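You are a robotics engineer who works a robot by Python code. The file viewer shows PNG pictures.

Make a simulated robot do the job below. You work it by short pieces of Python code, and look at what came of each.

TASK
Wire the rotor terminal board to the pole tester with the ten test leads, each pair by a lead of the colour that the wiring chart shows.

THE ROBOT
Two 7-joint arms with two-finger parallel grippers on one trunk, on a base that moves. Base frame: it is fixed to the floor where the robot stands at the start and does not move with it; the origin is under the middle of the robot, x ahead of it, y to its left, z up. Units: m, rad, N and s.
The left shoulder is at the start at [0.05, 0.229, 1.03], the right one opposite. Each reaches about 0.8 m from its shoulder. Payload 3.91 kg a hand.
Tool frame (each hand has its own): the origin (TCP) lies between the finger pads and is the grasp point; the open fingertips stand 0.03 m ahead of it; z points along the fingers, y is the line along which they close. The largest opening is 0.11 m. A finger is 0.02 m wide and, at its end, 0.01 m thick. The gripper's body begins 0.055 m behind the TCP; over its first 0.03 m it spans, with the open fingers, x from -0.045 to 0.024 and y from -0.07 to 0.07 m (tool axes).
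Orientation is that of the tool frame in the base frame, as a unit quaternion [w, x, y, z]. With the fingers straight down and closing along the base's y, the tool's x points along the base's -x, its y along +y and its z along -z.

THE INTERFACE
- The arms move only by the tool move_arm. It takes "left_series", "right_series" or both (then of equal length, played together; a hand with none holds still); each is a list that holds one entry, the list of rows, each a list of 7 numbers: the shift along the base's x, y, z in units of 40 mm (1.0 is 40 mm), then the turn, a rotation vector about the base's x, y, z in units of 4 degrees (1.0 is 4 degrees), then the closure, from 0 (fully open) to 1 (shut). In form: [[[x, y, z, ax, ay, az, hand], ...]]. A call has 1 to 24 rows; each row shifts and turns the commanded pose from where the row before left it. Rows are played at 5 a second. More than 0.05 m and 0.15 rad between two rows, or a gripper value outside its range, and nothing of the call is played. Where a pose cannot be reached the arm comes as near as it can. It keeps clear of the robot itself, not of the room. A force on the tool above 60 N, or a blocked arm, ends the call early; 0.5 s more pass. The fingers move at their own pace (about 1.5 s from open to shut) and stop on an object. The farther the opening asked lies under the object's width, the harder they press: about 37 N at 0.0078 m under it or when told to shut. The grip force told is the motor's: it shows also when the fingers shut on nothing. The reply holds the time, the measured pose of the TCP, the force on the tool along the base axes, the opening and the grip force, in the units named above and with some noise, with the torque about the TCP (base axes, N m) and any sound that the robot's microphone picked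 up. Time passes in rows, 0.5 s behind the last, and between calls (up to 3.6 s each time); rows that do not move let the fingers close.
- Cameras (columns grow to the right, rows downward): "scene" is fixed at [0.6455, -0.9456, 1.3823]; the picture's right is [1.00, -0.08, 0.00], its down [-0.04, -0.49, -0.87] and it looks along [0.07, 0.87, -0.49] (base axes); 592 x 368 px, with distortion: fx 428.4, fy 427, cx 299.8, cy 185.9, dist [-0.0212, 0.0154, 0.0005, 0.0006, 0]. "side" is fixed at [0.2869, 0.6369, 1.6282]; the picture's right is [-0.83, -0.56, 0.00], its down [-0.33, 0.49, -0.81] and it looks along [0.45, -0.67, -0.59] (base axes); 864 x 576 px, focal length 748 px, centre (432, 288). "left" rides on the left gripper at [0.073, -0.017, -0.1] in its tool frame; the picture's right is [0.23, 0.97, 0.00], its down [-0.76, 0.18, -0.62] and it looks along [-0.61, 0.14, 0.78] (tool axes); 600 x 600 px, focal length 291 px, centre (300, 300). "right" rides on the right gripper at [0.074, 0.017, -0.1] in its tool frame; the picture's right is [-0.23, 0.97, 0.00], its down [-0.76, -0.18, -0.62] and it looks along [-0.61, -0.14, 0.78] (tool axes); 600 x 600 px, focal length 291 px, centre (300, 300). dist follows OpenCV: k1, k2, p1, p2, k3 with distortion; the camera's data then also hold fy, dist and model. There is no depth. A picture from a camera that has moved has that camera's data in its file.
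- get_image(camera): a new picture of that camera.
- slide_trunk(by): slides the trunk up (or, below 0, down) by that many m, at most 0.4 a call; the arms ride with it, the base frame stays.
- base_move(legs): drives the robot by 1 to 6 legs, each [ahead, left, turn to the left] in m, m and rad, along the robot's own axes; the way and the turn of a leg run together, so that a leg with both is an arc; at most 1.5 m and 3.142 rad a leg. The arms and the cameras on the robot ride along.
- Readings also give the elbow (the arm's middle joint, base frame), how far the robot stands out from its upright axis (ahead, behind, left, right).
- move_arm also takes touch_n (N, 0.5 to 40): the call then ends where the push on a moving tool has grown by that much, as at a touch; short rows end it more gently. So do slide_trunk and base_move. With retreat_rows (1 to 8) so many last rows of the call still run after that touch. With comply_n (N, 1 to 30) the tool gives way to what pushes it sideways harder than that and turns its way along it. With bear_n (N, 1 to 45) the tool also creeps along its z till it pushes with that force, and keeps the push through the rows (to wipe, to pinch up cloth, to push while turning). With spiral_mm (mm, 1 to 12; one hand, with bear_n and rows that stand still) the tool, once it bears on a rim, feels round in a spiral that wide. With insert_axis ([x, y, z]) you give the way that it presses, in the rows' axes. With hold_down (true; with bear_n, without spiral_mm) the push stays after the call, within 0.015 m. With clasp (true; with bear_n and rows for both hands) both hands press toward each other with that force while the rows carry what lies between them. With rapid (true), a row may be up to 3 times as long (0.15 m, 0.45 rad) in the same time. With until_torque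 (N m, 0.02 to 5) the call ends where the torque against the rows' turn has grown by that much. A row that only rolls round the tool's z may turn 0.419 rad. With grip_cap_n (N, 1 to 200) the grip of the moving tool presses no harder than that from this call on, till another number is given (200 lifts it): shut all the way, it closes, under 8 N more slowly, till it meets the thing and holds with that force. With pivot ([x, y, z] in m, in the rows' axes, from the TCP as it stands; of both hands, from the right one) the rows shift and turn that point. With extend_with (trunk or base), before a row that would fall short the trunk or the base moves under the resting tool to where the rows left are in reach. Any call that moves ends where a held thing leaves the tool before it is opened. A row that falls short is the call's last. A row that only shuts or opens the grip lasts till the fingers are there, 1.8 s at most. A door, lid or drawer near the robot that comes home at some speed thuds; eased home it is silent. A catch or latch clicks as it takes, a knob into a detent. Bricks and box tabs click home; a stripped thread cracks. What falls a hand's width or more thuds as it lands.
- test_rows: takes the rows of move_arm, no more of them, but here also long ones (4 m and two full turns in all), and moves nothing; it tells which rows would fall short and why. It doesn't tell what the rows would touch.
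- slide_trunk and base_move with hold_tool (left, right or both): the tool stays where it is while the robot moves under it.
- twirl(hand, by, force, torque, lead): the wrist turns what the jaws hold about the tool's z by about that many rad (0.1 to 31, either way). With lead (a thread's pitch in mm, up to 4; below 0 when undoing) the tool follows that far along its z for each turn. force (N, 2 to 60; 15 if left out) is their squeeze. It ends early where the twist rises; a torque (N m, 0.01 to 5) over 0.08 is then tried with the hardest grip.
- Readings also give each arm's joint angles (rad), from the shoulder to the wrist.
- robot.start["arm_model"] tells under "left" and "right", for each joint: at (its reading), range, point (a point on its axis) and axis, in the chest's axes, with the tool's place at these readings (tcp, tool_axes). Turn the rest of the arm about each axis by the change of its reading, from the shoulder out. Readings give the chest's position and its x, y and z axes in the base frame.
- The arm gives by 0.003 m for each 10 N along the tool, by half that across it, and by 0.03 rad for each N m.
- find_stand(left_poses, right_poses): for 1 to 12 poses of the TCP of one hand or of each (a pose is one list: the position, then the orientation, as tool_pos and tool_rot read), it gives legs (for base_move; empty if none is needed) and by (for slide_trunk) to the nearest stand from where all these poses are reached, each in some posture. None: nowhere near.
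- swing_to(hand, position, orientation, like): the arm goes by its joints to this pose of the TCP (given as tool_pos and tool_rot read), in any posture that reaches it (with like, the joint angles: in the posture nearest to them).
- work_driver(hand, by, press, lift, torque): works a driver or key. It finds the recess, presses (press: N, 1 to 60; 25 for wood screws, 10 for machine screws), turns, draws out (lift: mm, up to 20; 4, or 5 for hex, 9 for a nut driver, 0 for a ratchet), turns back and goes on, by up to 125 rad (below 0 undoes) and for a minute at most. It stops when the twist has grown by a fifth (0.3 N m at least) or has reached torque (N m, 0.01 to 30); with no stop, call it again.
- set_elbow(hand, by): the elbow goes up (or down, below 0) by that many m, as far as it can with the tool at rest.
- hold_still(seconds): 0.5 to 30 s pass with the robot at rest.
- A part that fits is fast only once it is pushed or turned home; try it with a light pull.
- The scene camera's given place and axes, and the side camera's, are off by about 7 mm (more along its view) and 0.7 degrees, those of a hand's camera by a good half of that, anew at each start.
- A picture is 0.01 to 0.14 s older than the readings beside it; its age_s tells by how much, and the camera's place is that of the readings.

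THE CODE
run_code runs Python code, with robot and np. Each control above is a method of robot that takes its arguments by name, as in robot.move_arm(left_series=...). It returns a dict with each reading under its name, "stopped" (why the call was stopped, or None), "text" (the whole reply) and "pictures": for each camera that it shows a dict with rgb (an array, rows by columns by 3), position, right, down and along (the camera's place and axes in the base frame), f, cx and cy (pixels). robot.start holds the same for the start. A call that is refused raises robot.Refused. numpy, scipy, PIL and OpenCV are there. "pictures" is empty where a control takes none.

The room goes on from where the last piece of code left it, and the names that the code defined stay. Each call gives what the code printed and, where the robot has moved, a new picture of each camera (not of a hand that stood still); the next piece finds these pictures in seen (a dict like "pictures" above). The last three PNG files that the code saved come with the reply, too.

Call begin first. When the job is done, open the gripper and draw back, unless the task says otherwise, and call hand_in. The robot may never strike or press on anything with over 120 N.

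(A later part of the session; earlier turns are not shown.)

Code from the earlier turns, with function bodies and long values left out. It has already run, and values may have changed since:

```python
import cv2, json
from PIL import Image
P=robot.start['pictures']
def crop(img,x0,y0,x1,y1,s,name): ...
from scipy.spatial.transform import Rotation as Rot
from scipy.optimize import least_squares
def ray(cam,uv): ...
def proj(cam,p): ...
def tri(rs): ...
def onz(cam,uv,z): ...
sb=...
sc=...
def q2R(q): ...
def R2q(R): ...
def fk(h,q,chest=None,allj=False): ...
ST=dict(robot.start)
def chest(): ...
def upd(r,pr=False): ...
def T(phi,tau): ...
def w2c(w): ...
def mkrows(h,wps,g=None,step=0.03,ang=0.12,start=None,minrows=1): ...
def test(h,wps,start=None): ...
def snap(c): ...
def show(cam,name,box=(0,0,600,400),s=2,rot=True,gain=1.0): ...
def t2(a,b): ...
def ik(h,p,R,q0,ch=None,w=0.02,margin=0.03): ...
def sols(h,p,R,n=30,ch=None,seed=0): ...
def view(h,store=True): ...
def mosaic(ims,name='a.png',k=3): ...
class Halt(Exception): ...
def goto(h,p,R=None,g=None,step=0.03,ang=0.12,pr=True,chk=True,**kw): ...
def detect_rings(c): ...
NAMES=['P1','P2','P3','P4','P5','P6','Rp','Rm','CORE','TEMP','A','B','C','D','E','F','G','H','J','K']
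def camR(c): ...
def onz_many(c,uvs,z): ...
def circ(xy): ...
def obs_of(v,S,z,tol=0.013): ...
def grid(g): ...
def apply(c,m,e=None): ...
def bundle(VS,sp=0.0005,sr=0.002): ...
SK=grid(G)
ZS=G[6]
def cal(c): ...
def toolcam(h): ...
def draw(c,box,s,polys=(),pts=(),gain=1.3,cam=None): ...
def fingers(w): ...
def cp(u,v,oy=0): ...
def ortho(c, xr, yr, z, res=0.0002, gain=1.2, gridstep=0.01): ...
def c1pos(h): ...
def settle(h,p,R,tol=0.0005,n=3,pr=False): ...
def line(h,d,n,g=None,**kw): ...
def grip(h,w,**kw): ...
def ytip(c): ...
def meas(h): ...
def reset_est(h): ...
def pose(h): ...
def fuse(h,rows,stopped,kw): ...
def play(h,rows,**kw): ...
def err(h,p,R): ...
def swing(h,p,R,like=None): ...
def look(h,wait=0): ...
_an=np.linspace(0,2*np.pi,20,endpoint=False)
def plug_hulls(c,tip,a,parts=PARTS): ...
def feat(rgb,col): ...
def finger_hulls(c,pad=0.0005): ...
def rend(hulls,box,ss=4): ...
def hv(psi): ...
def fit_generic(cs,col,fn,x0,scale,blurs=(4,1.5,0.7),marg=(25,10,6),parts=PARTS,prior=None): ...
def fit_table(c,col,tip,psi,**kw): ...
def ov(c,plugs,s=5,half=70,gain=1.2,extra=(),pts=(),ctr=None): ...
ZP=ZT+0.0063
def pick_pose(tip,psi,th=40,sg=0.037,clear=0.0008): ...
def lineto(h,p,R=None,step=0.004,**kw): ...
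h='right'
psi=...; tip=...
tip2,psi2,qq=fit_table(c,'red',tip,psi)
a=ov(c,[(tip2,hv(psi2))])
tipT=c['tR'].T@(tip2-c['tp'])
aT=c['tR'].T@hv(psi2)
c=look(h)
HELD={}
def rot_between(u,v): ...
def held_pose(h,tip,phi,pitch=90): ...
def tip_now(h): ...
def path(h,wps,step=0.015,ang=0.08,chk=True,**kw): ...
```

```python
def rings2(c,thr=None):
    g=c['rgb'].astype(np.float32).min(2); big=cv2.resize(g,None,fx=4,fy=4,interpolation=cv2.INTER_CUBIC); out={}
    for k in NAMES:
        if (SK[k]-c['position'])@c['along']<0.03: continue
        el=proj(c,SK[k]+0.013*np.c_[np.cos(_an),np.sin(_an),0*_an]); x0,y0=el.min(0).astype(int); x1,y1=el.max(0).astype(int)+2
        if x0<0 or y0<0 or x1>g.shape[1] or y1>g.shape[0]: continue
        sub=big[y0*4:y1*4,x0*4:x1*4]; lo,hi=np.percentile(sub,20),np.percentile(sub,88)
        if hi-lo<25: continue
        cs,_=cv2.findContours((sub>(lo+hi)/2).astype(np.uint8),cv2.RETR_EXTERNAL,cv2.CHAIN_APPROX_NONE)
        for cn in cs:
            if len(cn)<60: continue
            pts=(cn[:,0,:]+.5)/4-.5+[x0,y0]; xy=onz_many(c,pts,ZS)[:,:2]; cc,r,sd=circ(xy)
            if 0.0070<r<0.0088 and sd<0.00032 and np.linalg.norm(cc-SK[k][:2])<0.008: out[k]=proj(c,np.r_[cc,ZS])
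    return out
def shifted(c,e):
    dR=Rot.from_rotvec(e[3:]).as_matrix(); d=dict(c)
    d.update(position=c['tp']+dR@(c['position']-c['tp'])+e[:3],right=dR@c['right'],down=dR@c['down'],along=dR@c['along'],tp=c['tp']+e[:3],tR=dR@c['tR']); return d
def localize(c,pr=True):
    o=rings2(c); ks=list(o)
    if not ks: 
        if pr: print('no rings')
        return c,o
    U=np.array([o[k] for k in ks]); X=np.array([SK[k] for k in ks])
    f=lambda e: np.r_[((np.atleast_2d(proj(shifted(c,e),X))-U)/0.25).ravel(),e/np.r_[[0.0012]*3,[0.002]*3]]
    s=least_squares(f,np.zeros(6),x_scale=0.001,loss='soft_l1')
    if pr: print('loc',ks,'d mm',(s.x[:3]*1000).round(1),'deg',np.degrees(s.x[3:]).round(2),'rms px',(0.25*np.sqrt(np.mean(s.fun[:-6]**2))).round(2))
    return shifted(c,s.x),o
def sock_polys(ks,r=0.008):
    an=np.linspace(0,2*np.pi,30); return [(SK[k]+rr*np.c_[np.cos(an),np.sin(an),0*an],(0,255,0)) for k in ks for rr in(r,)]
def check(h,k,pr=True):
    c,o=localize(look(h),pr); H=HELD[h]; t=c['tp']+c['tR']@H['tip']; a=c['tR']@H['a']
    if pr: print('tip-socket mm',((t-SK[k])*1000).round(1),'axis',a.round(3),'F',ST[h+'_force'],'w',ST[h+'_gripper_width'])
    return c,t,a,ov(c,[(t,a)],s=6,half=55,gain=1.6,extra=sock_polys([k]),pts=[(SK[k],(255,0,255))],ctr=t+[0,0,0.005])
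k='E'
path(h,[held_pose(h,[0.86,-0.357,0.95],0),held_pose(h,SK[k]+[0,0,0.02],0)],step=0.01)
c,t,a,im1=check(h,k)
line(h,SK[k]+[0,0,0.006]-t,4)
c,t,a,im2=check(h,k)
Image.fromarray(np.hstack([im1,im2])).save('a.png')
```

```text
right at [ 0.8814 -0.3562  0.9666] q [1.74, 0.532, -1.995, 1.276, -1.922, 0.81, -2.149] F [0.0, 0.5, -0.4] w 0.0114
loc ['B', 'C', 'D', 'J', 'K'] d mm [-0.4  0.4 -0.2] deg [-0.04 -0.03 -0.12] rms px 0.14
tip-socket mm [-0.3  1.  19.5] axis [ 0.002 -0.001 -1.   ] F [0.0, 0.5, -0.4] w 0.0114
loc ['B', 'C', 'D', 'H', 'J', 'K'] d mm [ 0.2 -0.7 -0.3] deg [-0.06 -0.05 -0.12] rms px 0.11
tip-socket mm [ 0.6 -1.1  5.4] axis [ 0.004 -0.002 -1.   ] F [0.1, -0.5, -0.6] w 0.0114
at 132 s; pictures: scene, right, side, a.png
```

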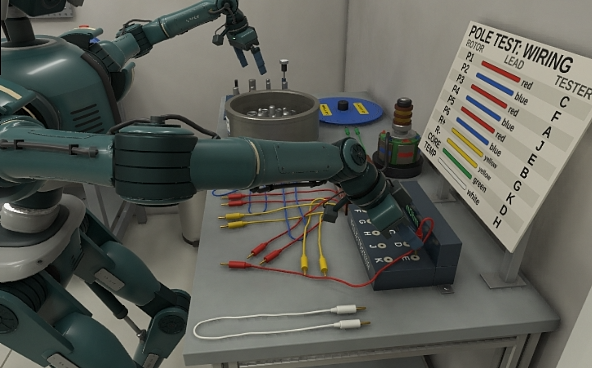

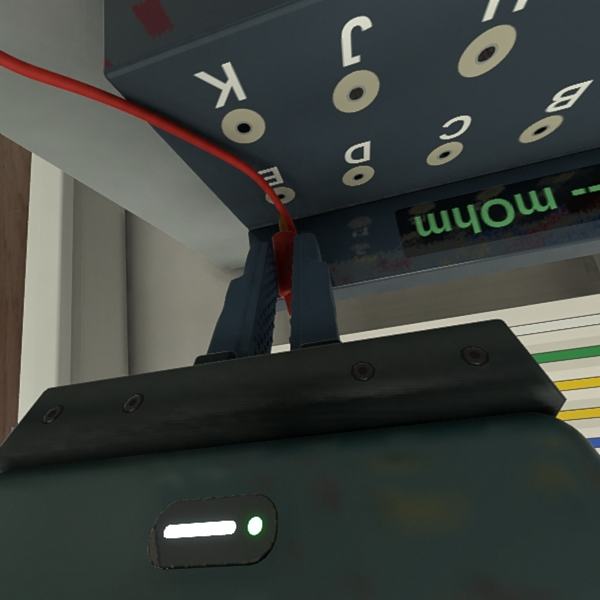

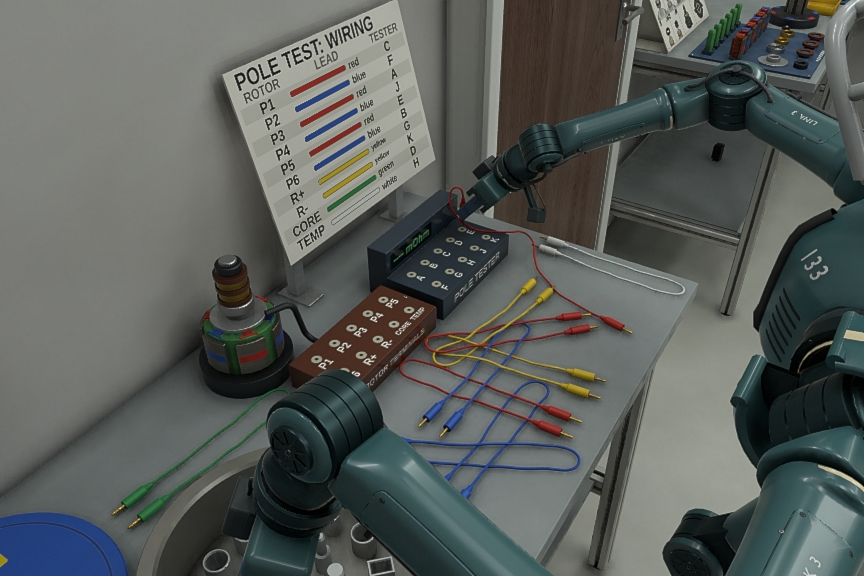

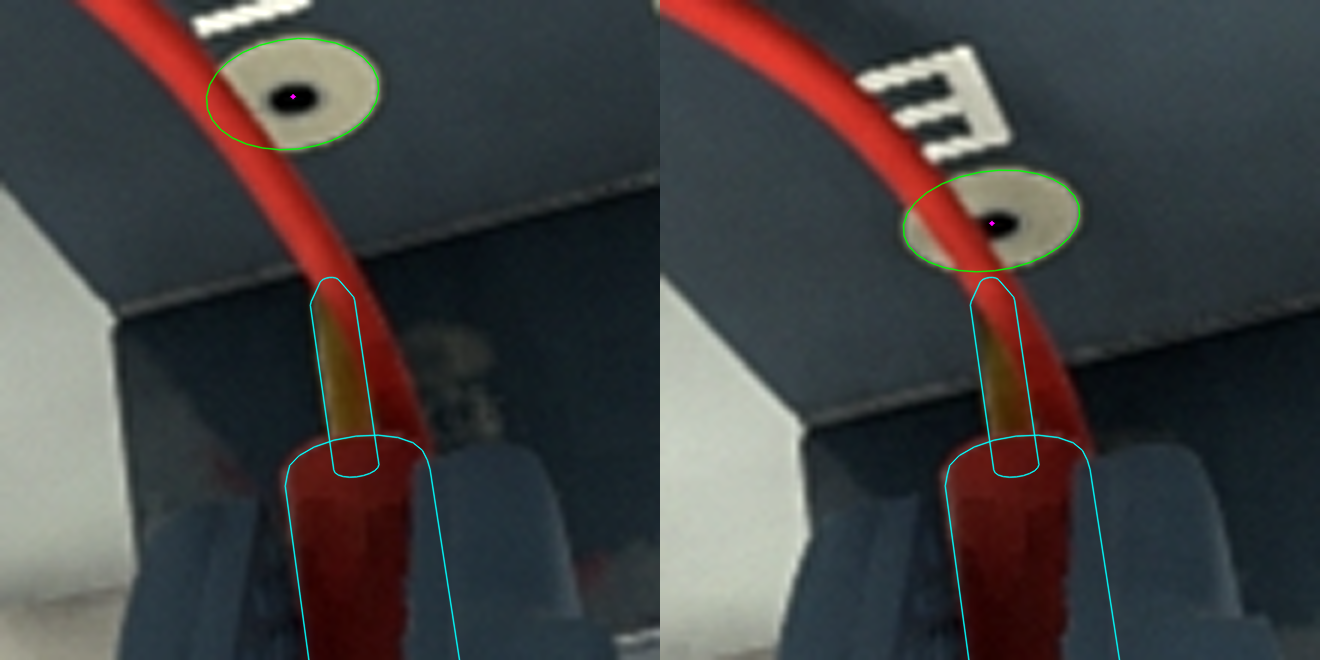

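```python
def zooms(name='z.png'):
    s1=snap('scene'); s2=snap('side')
    a=cv2.resize(s1['rgb'][130:310,300:480],None,fx=4,fy=4,interpolation=cv2.INTER_CUBIC); b=cv2.resize(s2['rgb'][180:420,280:560],None,fx=3,fy=3,interpolation=cv2.INTER_CUBIC)
    Image.fromarray(np.clip(np.hstack([a,b])*1.25,0,255).astype(np.uint8)).save(name)
zooms('a.png')
path(h,[held_pose(h,SK[k]+[-0.01,0,0.06],0),held_pose(h,SK[k]+[-0.01,0.0,0.06],35),held_pose(h,SK[k]+[0,-0.015,0.03],35),held_pose(h,SK[k]+[0,0,0.012],35)],step=0.01)
c,t,a,im1=check(h,k); zooms('b.png')
Image.fromarray(im1).save('c.png')
```

```text
Traceback (most recent call last):
  File "code25", line 7, in <module>
    path(h,[held_pose(h,SK[k]+[-0.01,0,0.06],0),held_pose(h,SK[k]+[-0.01,0.0,0.06],35),held_pose(h,SK[k]+[0,-0.015,0.03],35),held_pose(h,SK[k]+[0,0,0.012],35)],step=0.01)
    ~~~~^^^^^^^^^^^^^^^^^^^^^^^^^^^^^^^^^^^^^^^^^^^^^^^^^^^^^^^^^^^^^^^^^^^^^^^^^^^^^^^^^^^^^^^^^^^^^^^^^^^^^^^^^^^^^^^^^^^^^^^^^^^^^^^^^^^^^^^^^^^^^^^^^^^^^^^^^^^^^^^^^^
  File "code22", line 17, in path
    if 'every row is in reach' not in t: raise Halt(t)
                                         ^^^^^^^^^^^^^
Halt: right hand would fall short: row 7, 8 (row 7: joint 7 at its end (1 is at the shoulder); short by 0.002 m and 0.122 rad; another posture of the arm reaches the last pose; with extend_with the robot looks for a place from which the rows are in reach)
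at 132 s; pictures: scene, side, a.png
```

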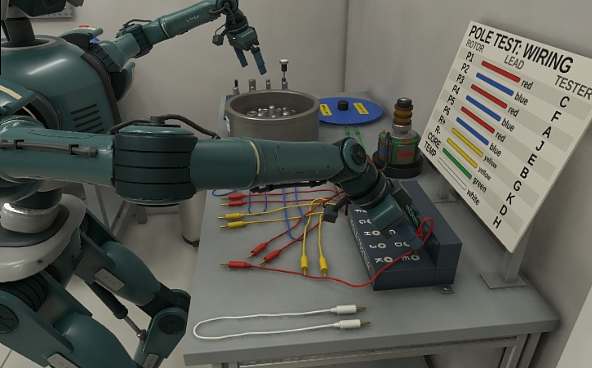

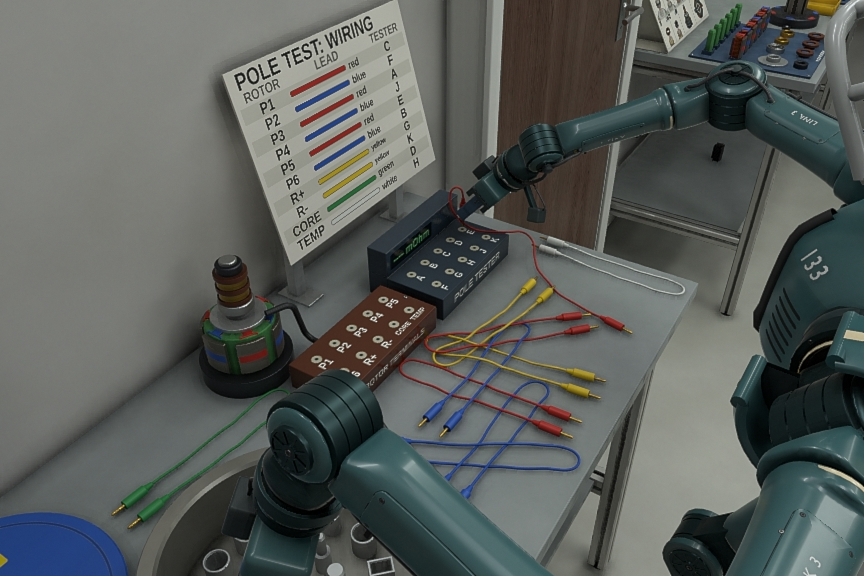

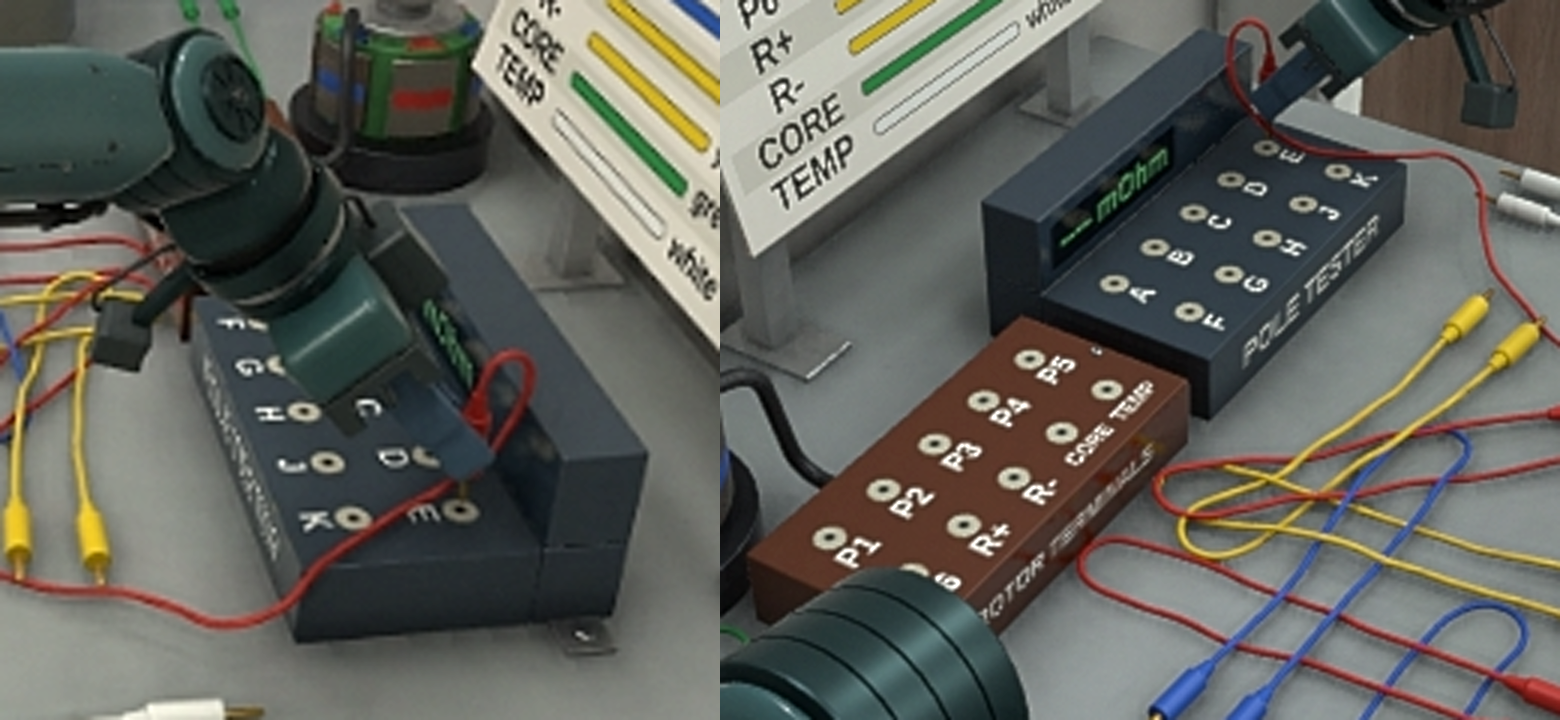

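```python
path(h,[held_pose(h,SK[k]+[-0.035,0,0.08],0),held_pose(h,SK[k]+[-0.035,0.0,0.08],-35),held_pose(h,SK[k]+[-0.01,-0.03,0.06],-35),held_pose(h,SK[k]+[0,-0.025,0.02],-35),held_pose(h,SK[k]+[0,0,0.010],-25)],step=0.01)
c,t,a,im1=check(h,k); zooms('b.png')
Image.fromarray(im1).save('c.png')
```

```text
right at [ 0.8831 -0.3485  0.9571] q [1.733, 0.344, -2.054, 1.14, -1.97, 1.061, -1.693] F [-0.3, 0.0, 0.5] w 0.0114
loc ['C', 'D', 'E', 'J', 'K'] d mm [-0.1 -0.5  1. ] deg [-0.07 -0.01 -0.12] rms px 0.11
tip-socket mm [-0.5 -1.3 11.1] axis [-0.003 -0.002 -1.   ] F [-0.3, 0.0, 0.5] w 0.0114
at 139 s; pictures: scene, right, side, b.png, c.png
```

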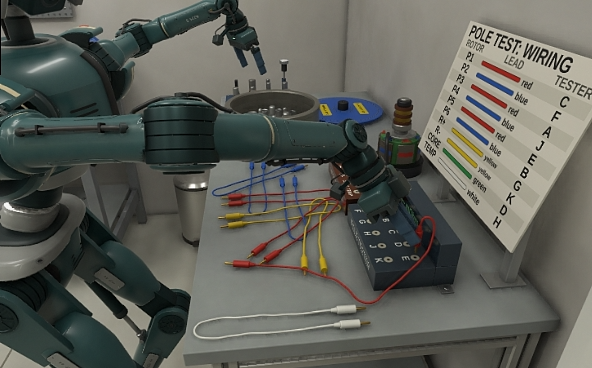

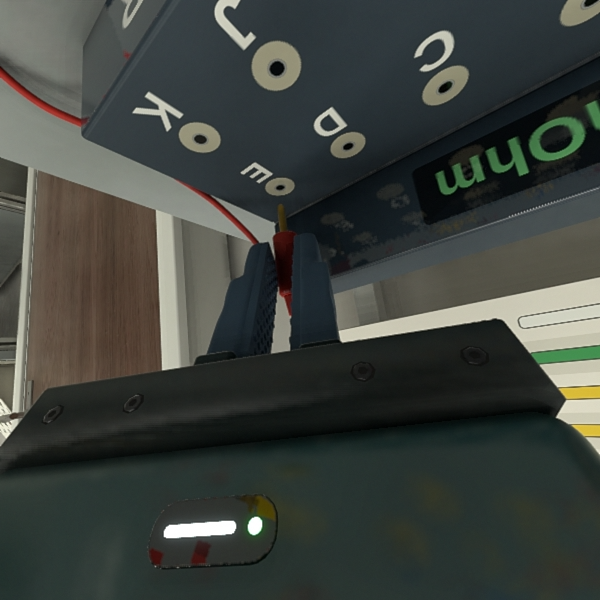

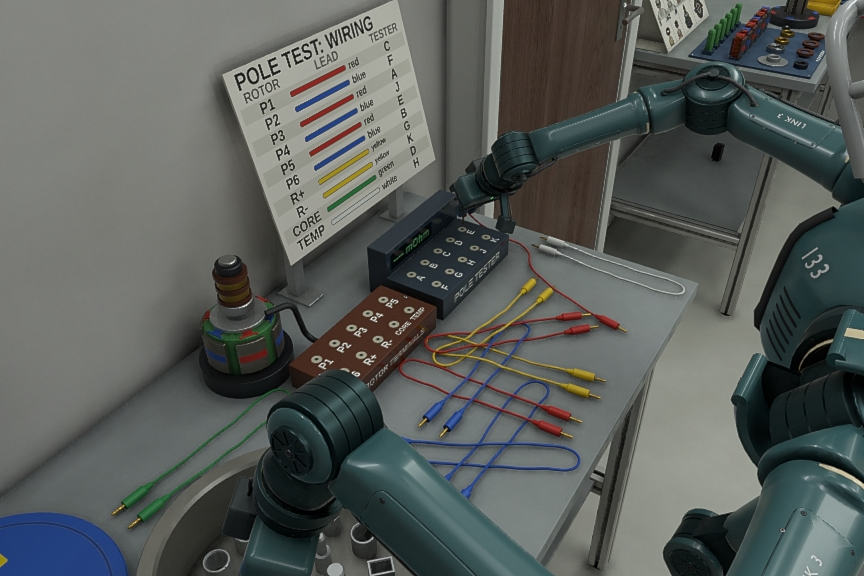

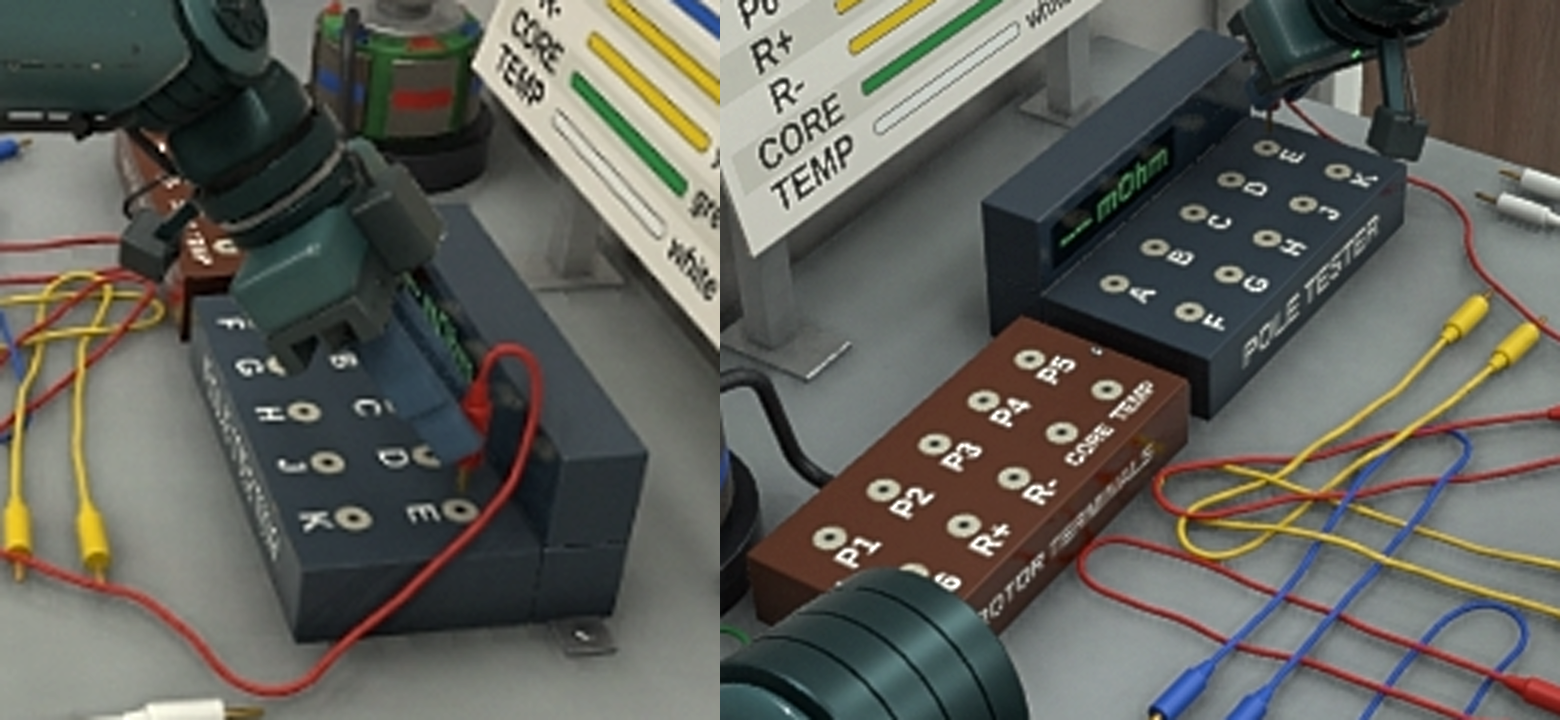

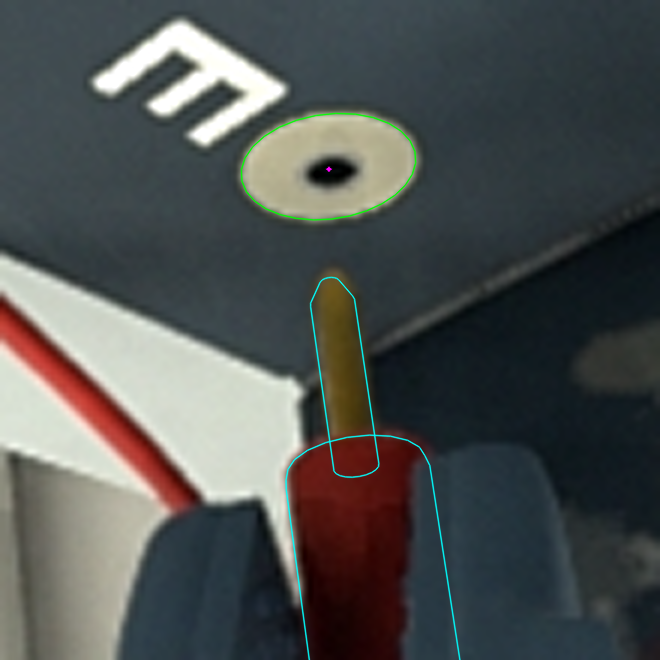

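```python
def align(h,k,z=0.003,tol=0.0004,n=5,off=(0,0)):
    tg=SK[k]+[off[0],off[1],z]
    for i in range(n):
        c,t,a,im=check(h,k,False); d=tg-t
        print('  tip-target',(-d*1000).round(1))
        if np.abs(d[:2]).max()<tol and abs(d[2])<0.0012: break
        if np.linalg.norm(d)>0.02: raise Halt('far off')
        line(h,d,max(1,int(np.linalg.norm(d)/0.003)))
    else: c,t,a,im=check(h,k,False); print('  tip-target',((t-tg)*1000).round(1))
    return c,t,a,im
c,t,a,im1=align(h,k)
r=line(h,[0,0,-0.008],10,touch_n=3)
c,t,a,im2=check(h,k)
Image.fromarray(np.hstack([im1,im2])).save('a.png')
```

```text
tip-target [-0.5 -1.3  8.1]
  tip-target [-0.5 -0.4 -0.1]
  tip-target [ 0.5  0.9 -0.2]
  tip-target [ 0.3 -0.3 -0.3]
loc ['C', 'D', 'J', 'K'] d mm [ 0.4 -0.7  0.3] deg [-0.05 -0.05 -0.03] rms px 0.1
tip-socket mm [ 0.7 -0.8 -4.8] axis [-0.005 -0.003 -1.   ] F [0.9, -0.7, 1.8] w 0.0114
at 143 s; pictures: scene, right, side, a.png
```

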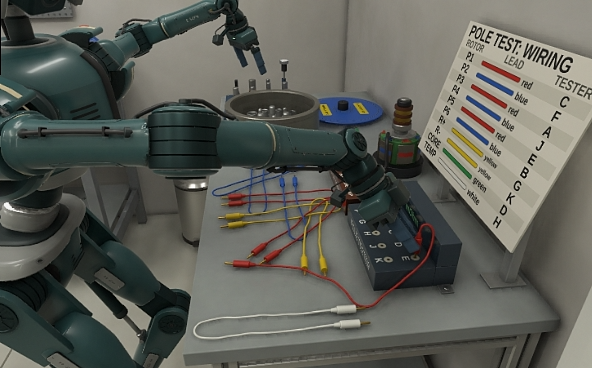

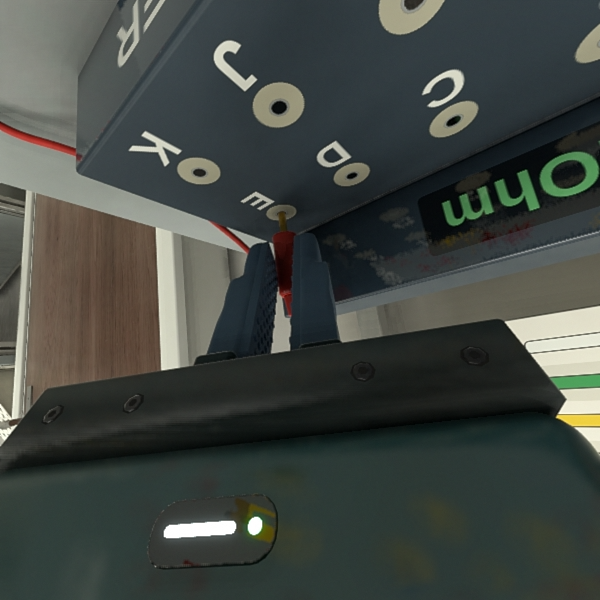

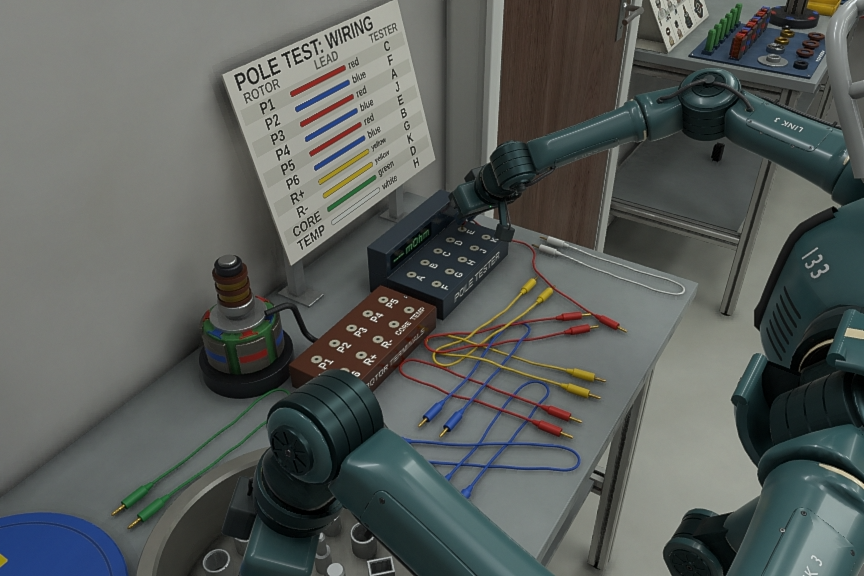

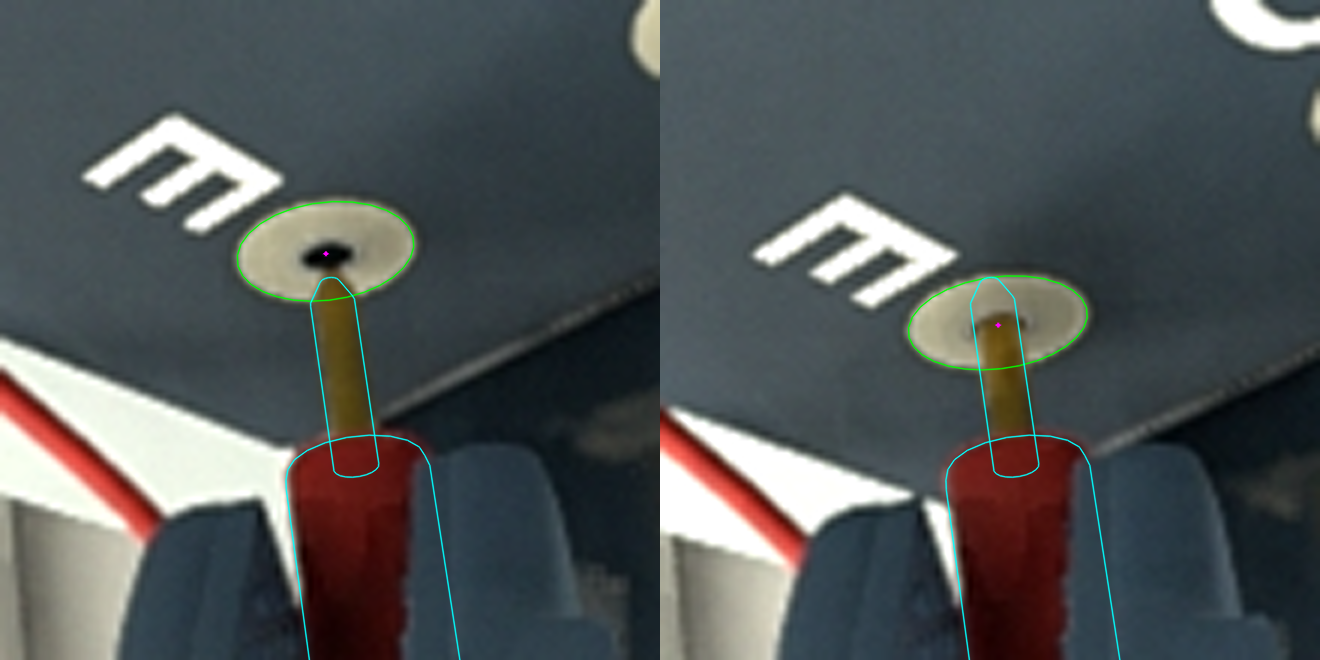

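```python
def fmean(h):
    r=upd(robot.hold_still(seconds=0.6)); return np.array(r[h+'_force'])
ims=[]
for i in range(11):
    r=line(h,[0,0,-0.002],2); F=np.array(ST[h+'_force'])
    c,t,a,im=check(h,k,False); print(i,((t-SK[k])*1000).round(1),F,ST[h+'_ft_torque'],ST[h+'_gripper_width']); ims.append(im)
    if F[2]>18 or t[2]-ZS<-0.0195 or np.linalg.norm(F[:2])>8: break
Image.fromarray(np.hstack([ims[len(ims)//2],ims[-1]])).save('a.png')
```

```text
0 [ 0.7 -0.8 -5.6] [-0.4 -0.3  2.1] [-0.01, -0.02, -0.01] 0.0114
1 [ 0.7 -0.7 -6.9] [ 0.  -0.2  3.5] [-0.04, -0.03, -0.01] 0.0114
2 [ 0.7 -0.7 -9.8] [-0.7 -0.4  3.3] [-0.05, -0.1, 0.02] 0.0114
3 [  0.5  -0.8 -11.7] [-0.4 -0.3  3.1] [-0.06, -0.1, 0.04] 0.0114
4 [  0.6  -0.7 -12.1] [-1.  -1.1  5. ] [-0.14, -0.08, -0.04] 0.0114
5 [  0.5  -0.7 -13.1] [-1.3 -2.9  6.9] [-0.17, -0.09, -0.03] 0.0114
6 [  1.2  -1.2 -14.7] [-1.4 -1.3  8.9] [-0.11, -0.09, -0.02] 0.0114
   >> heard: snap
7 [  0.6  -0.6 -17.3] [-1.1 -1.7  8.8] [-0.16, -0.11, -0.04] 0.0114
8 [  1.1  -1.1 -19. ] [-0.6 -0.2  8.7] [-0.1, -0.12, 0.02] 0.0114
9 [  0.3  -0.  -24.7] [-1.2 -0.3  9.5] [-0.13, -0.13, -0.04] 0.0114
at 149 s; pictures: scene, right, side, a.png
```

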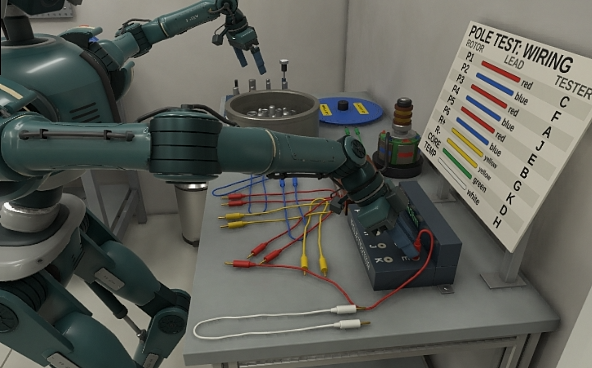

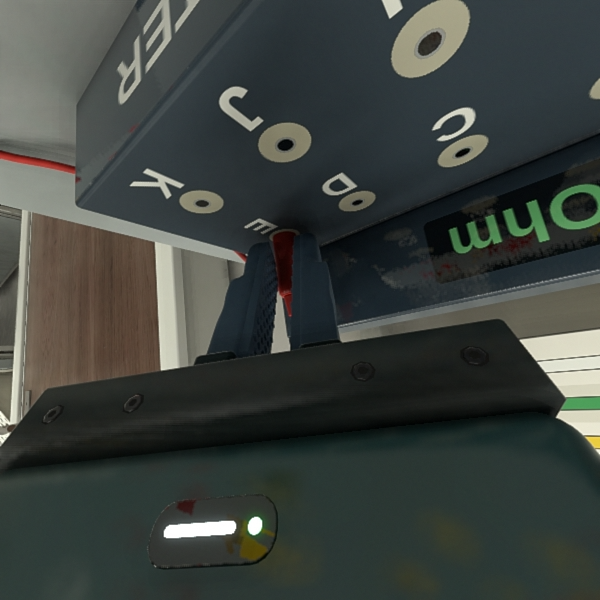

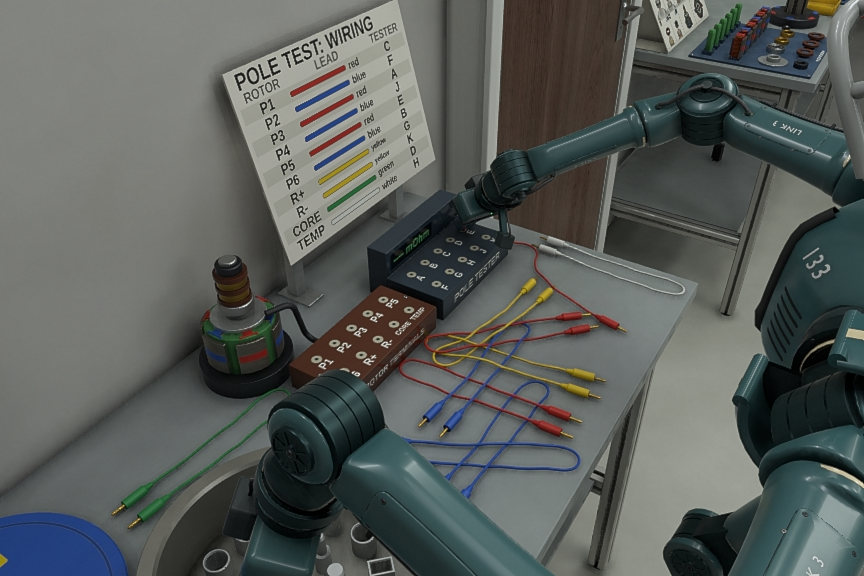

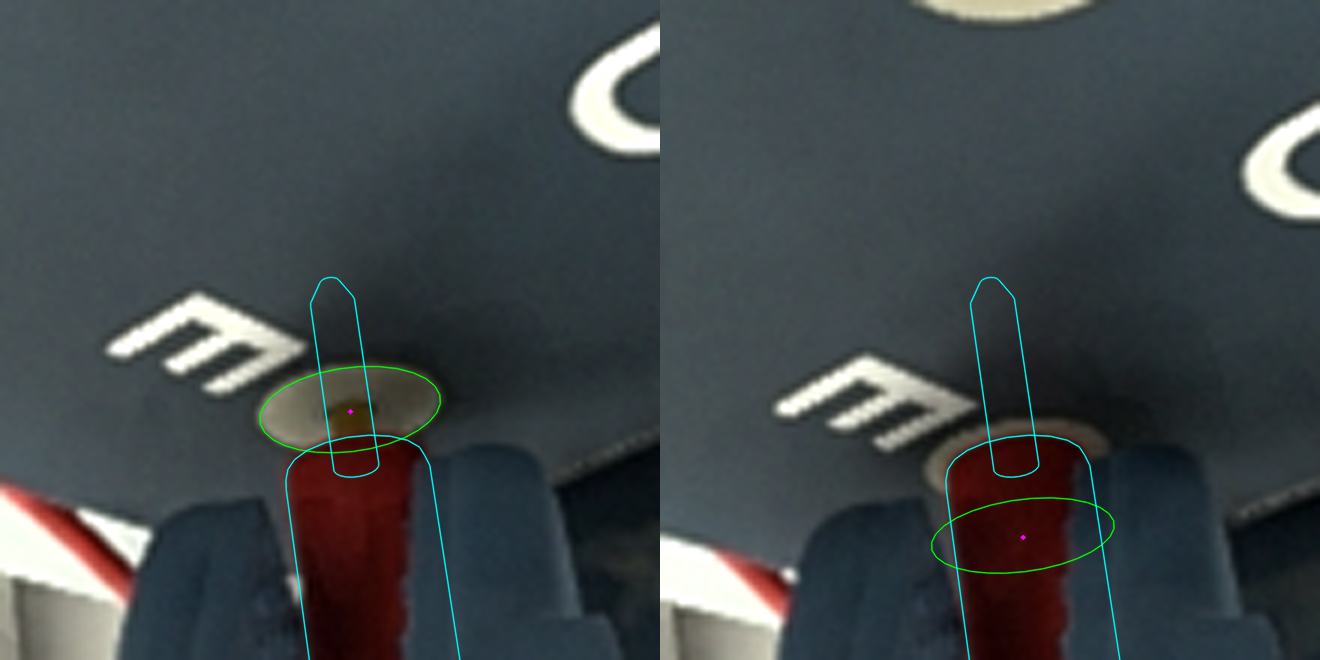

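```python
def look(h,wait=0):
    if wait: upd(robot.hold_still(seconds=wait))
    c=snap(h); c['hand']=h; tp,tR=pose(h); tc=toolcam(h)
    if np.linalg.norm(ST[h+'_force'])>2.5: tp,tR=meas(h)
    c.update(raw=(c['position'],camR(c)),tp=tp,tR=tR,position=tp+tR@tc['position'],right=tR@tc['right'],down=tR@tc['down'],along=tR@tc['along'],w=ST[h+'_gripper_width'])
    return c
print(pose(h)[0]-meas(h)[0])
c,t,a,im=check(h,k)
for i in range(3):
    r=line(h,[0,0,-0.0015],2); F=np.array(ST[h+'_force'])
    c,t,a,im=check(h,k,False); print(i,((t-SK[k])*1000).round(1),F,pose(h)[0]-meas(h)[0])
    if F[2]>15: break
Image.fromarray(im).save('a.png')
```

```text
[ 0.0007 -0.0002 -0.007 ]
loc ['C', 'D', 'J', 'K'] d mm [ 0.7 -0.8 -0.4] deg [-0.04 -0.03 -0.01] rms px 0.06
tip-socket mm [  0.7  -0.7 -18. ] axis [ 0.003 -0.005 -1.   ] F [-1.2, -0.3, 9.5] w 0.0114
0 [  0.6  -0.7 -17.9] [-1.1  0.1 11.5] [ 0.0008 -0.0001 -0.0085]
1 [  0.8  -0.7 -18. ] [-3.  -2.2 14.2] [ 0.0009 -0.0003 -0.0099]
2 [  0.8  -0.7 -18. ] [-2.7 -1.  17.7] [ 0.0009 -0.0004 -0.0113]
at 151 s; pictures: scene, side, a.png
```

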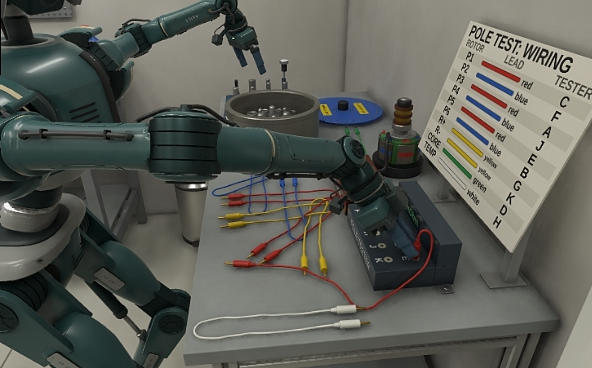

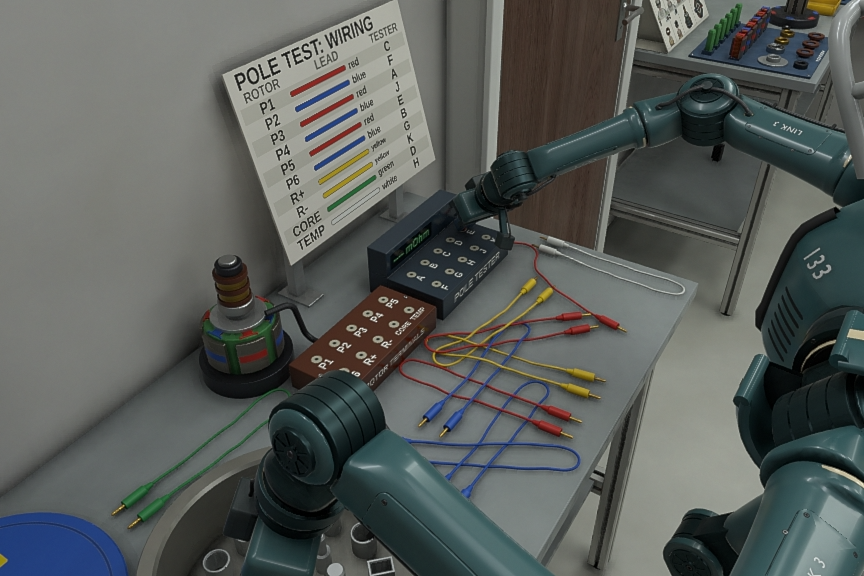

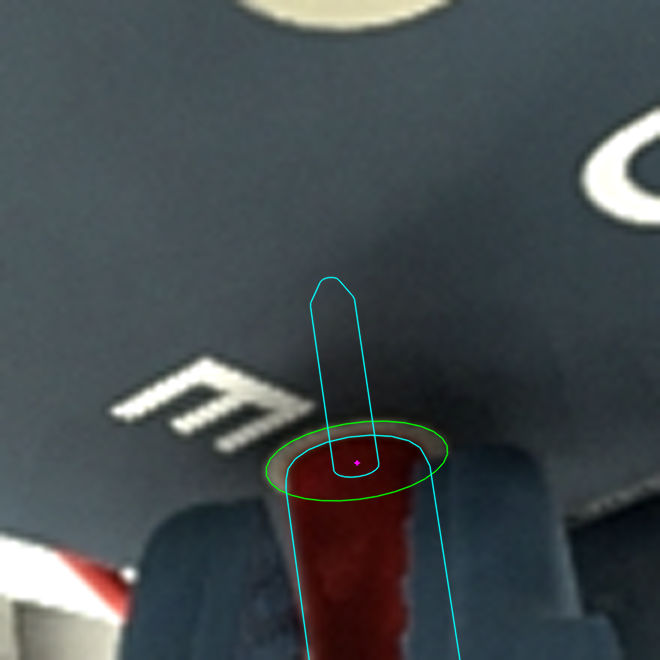

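```python
def release(h,w=0.026,back=0.05,up=0.03):
    for i in range(4):
        F=ST[h+'_force'][2]
        if F<3: break
        line(h,[0,0,(F-1.5)*0.00055],3)
    print('unloaded',ST[h+'_force'])
    grip(h,w); R=pose(h)[1]
    r=line(h,-R[:,2]*back,int(back/0.005),touch_n=6)
    if r['stopped']: raise Halt('touch on retreat')
    if up: line(h,[0,0,up],4)
    HELD[h]=None
release(h)
zooms('a.png')
```

```text
unloaded [0.5, -0.3, 2.1]
at 157 s; pictures: scene, right, side, a.png
```

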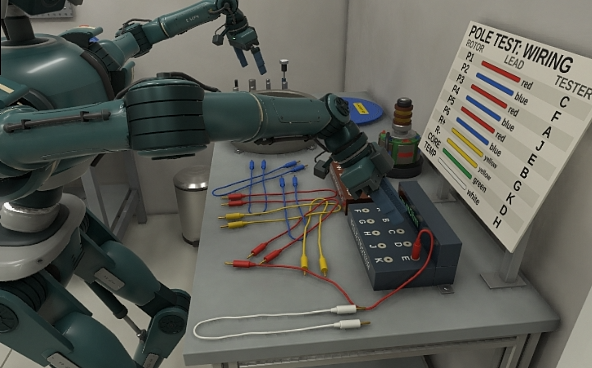

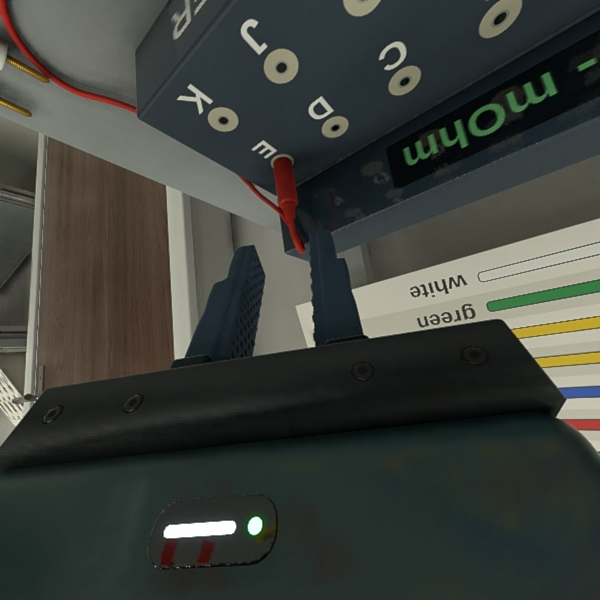

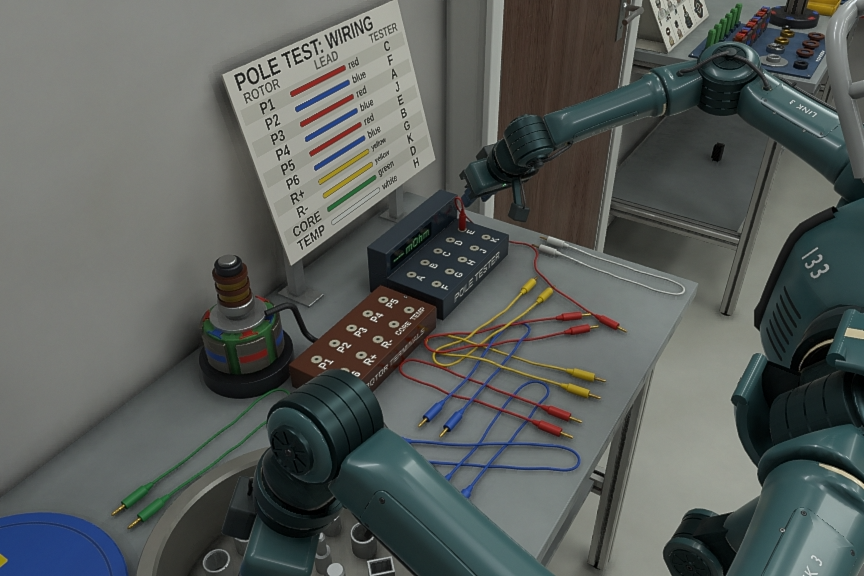

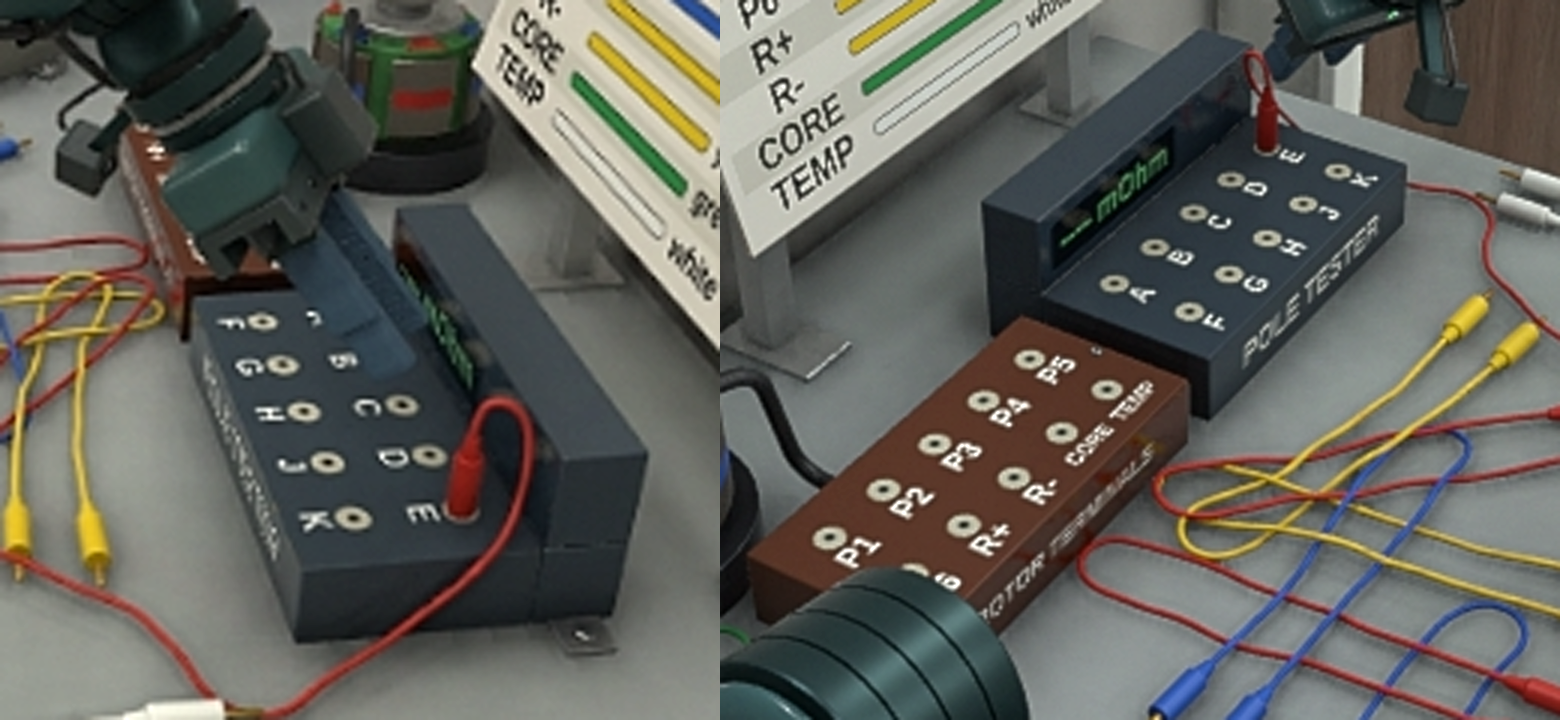

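```python
FIX={}
for nm,tab,f in(('side',sb,lambda u:(270+(u[0]+.5)/3-.5,180+(u[1]+.5)/3-.5)),('scene',sc,lambda u:(170+(u[0]+.5)/4-.5,90+(u[1]+.5)/4-.5))):
    X=[SK[n] for n in NAMES];U=[f(tab[n]) for n in NAMES]
    if nm=='scene': X+=[np.array([0.5264,-0.3715,ZP]),np.array([0.5315,-0.3385,ZP])];U+=[f((153,805)),f((174,756))]
    X=np.array(X);U=np.array(U)
    s=least_squares(lambda m:np.r_[((proj(apply(P[nm],m),X)-U)/0.3).ravel(),m/np.r_[[0.007]*3,[0.01]*3]],np.zeros(6),x_scale=0.001); FIX[nm]=s.x; print(nm,s.x,np.sqrt(np.mean(s.fun**2)))
def fixed(nm): return apply(snap(nm),FIX[nm])
path(h,[([0.78,-0.3,1.04],T(0,30)),([0.73,-0.19,0.96],T(0,40)),([0.74,-0.18,0.905],T(0,40))],step=0.03)
grip(h,0.08)
c=look(h,0.5); Image.fromarray(draw(c,(100,20,600,330),3)).save('a.png')
path(h,[([0.77,-0.17,0.90],T(25,25))],step=0.03)
c=look(h,0.5); Image.fromarray(draw(c,(100,20,600,330),3)).save('b.png')
```

```text
side [-0.0003  0.0015 -0.0026 -0.0047 -0.0048  0.0072] 0.4576718097477218
scene [-0.0001 -0.0013 -0.0144  0.0009 -0.0014  0.0046] 0.5368424499128684
right at [ 0.74   -0.1801  0.905 ] q [1.717, 0.262, -2.058, 1.705, -2.262, 1.107, -1.388] F [0.2, 0.4, 0.8] w 0.0268
right at [ 0.7707 -0.1708  0.8998] q [1.696, 0.271, -2.007, 1.421, -1.723, 0.866, -2.311] F [-0.4, 1.0, -0.7] w 0.0801
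at 164 s; pictures: scene, right, side, a.png, b.png
```

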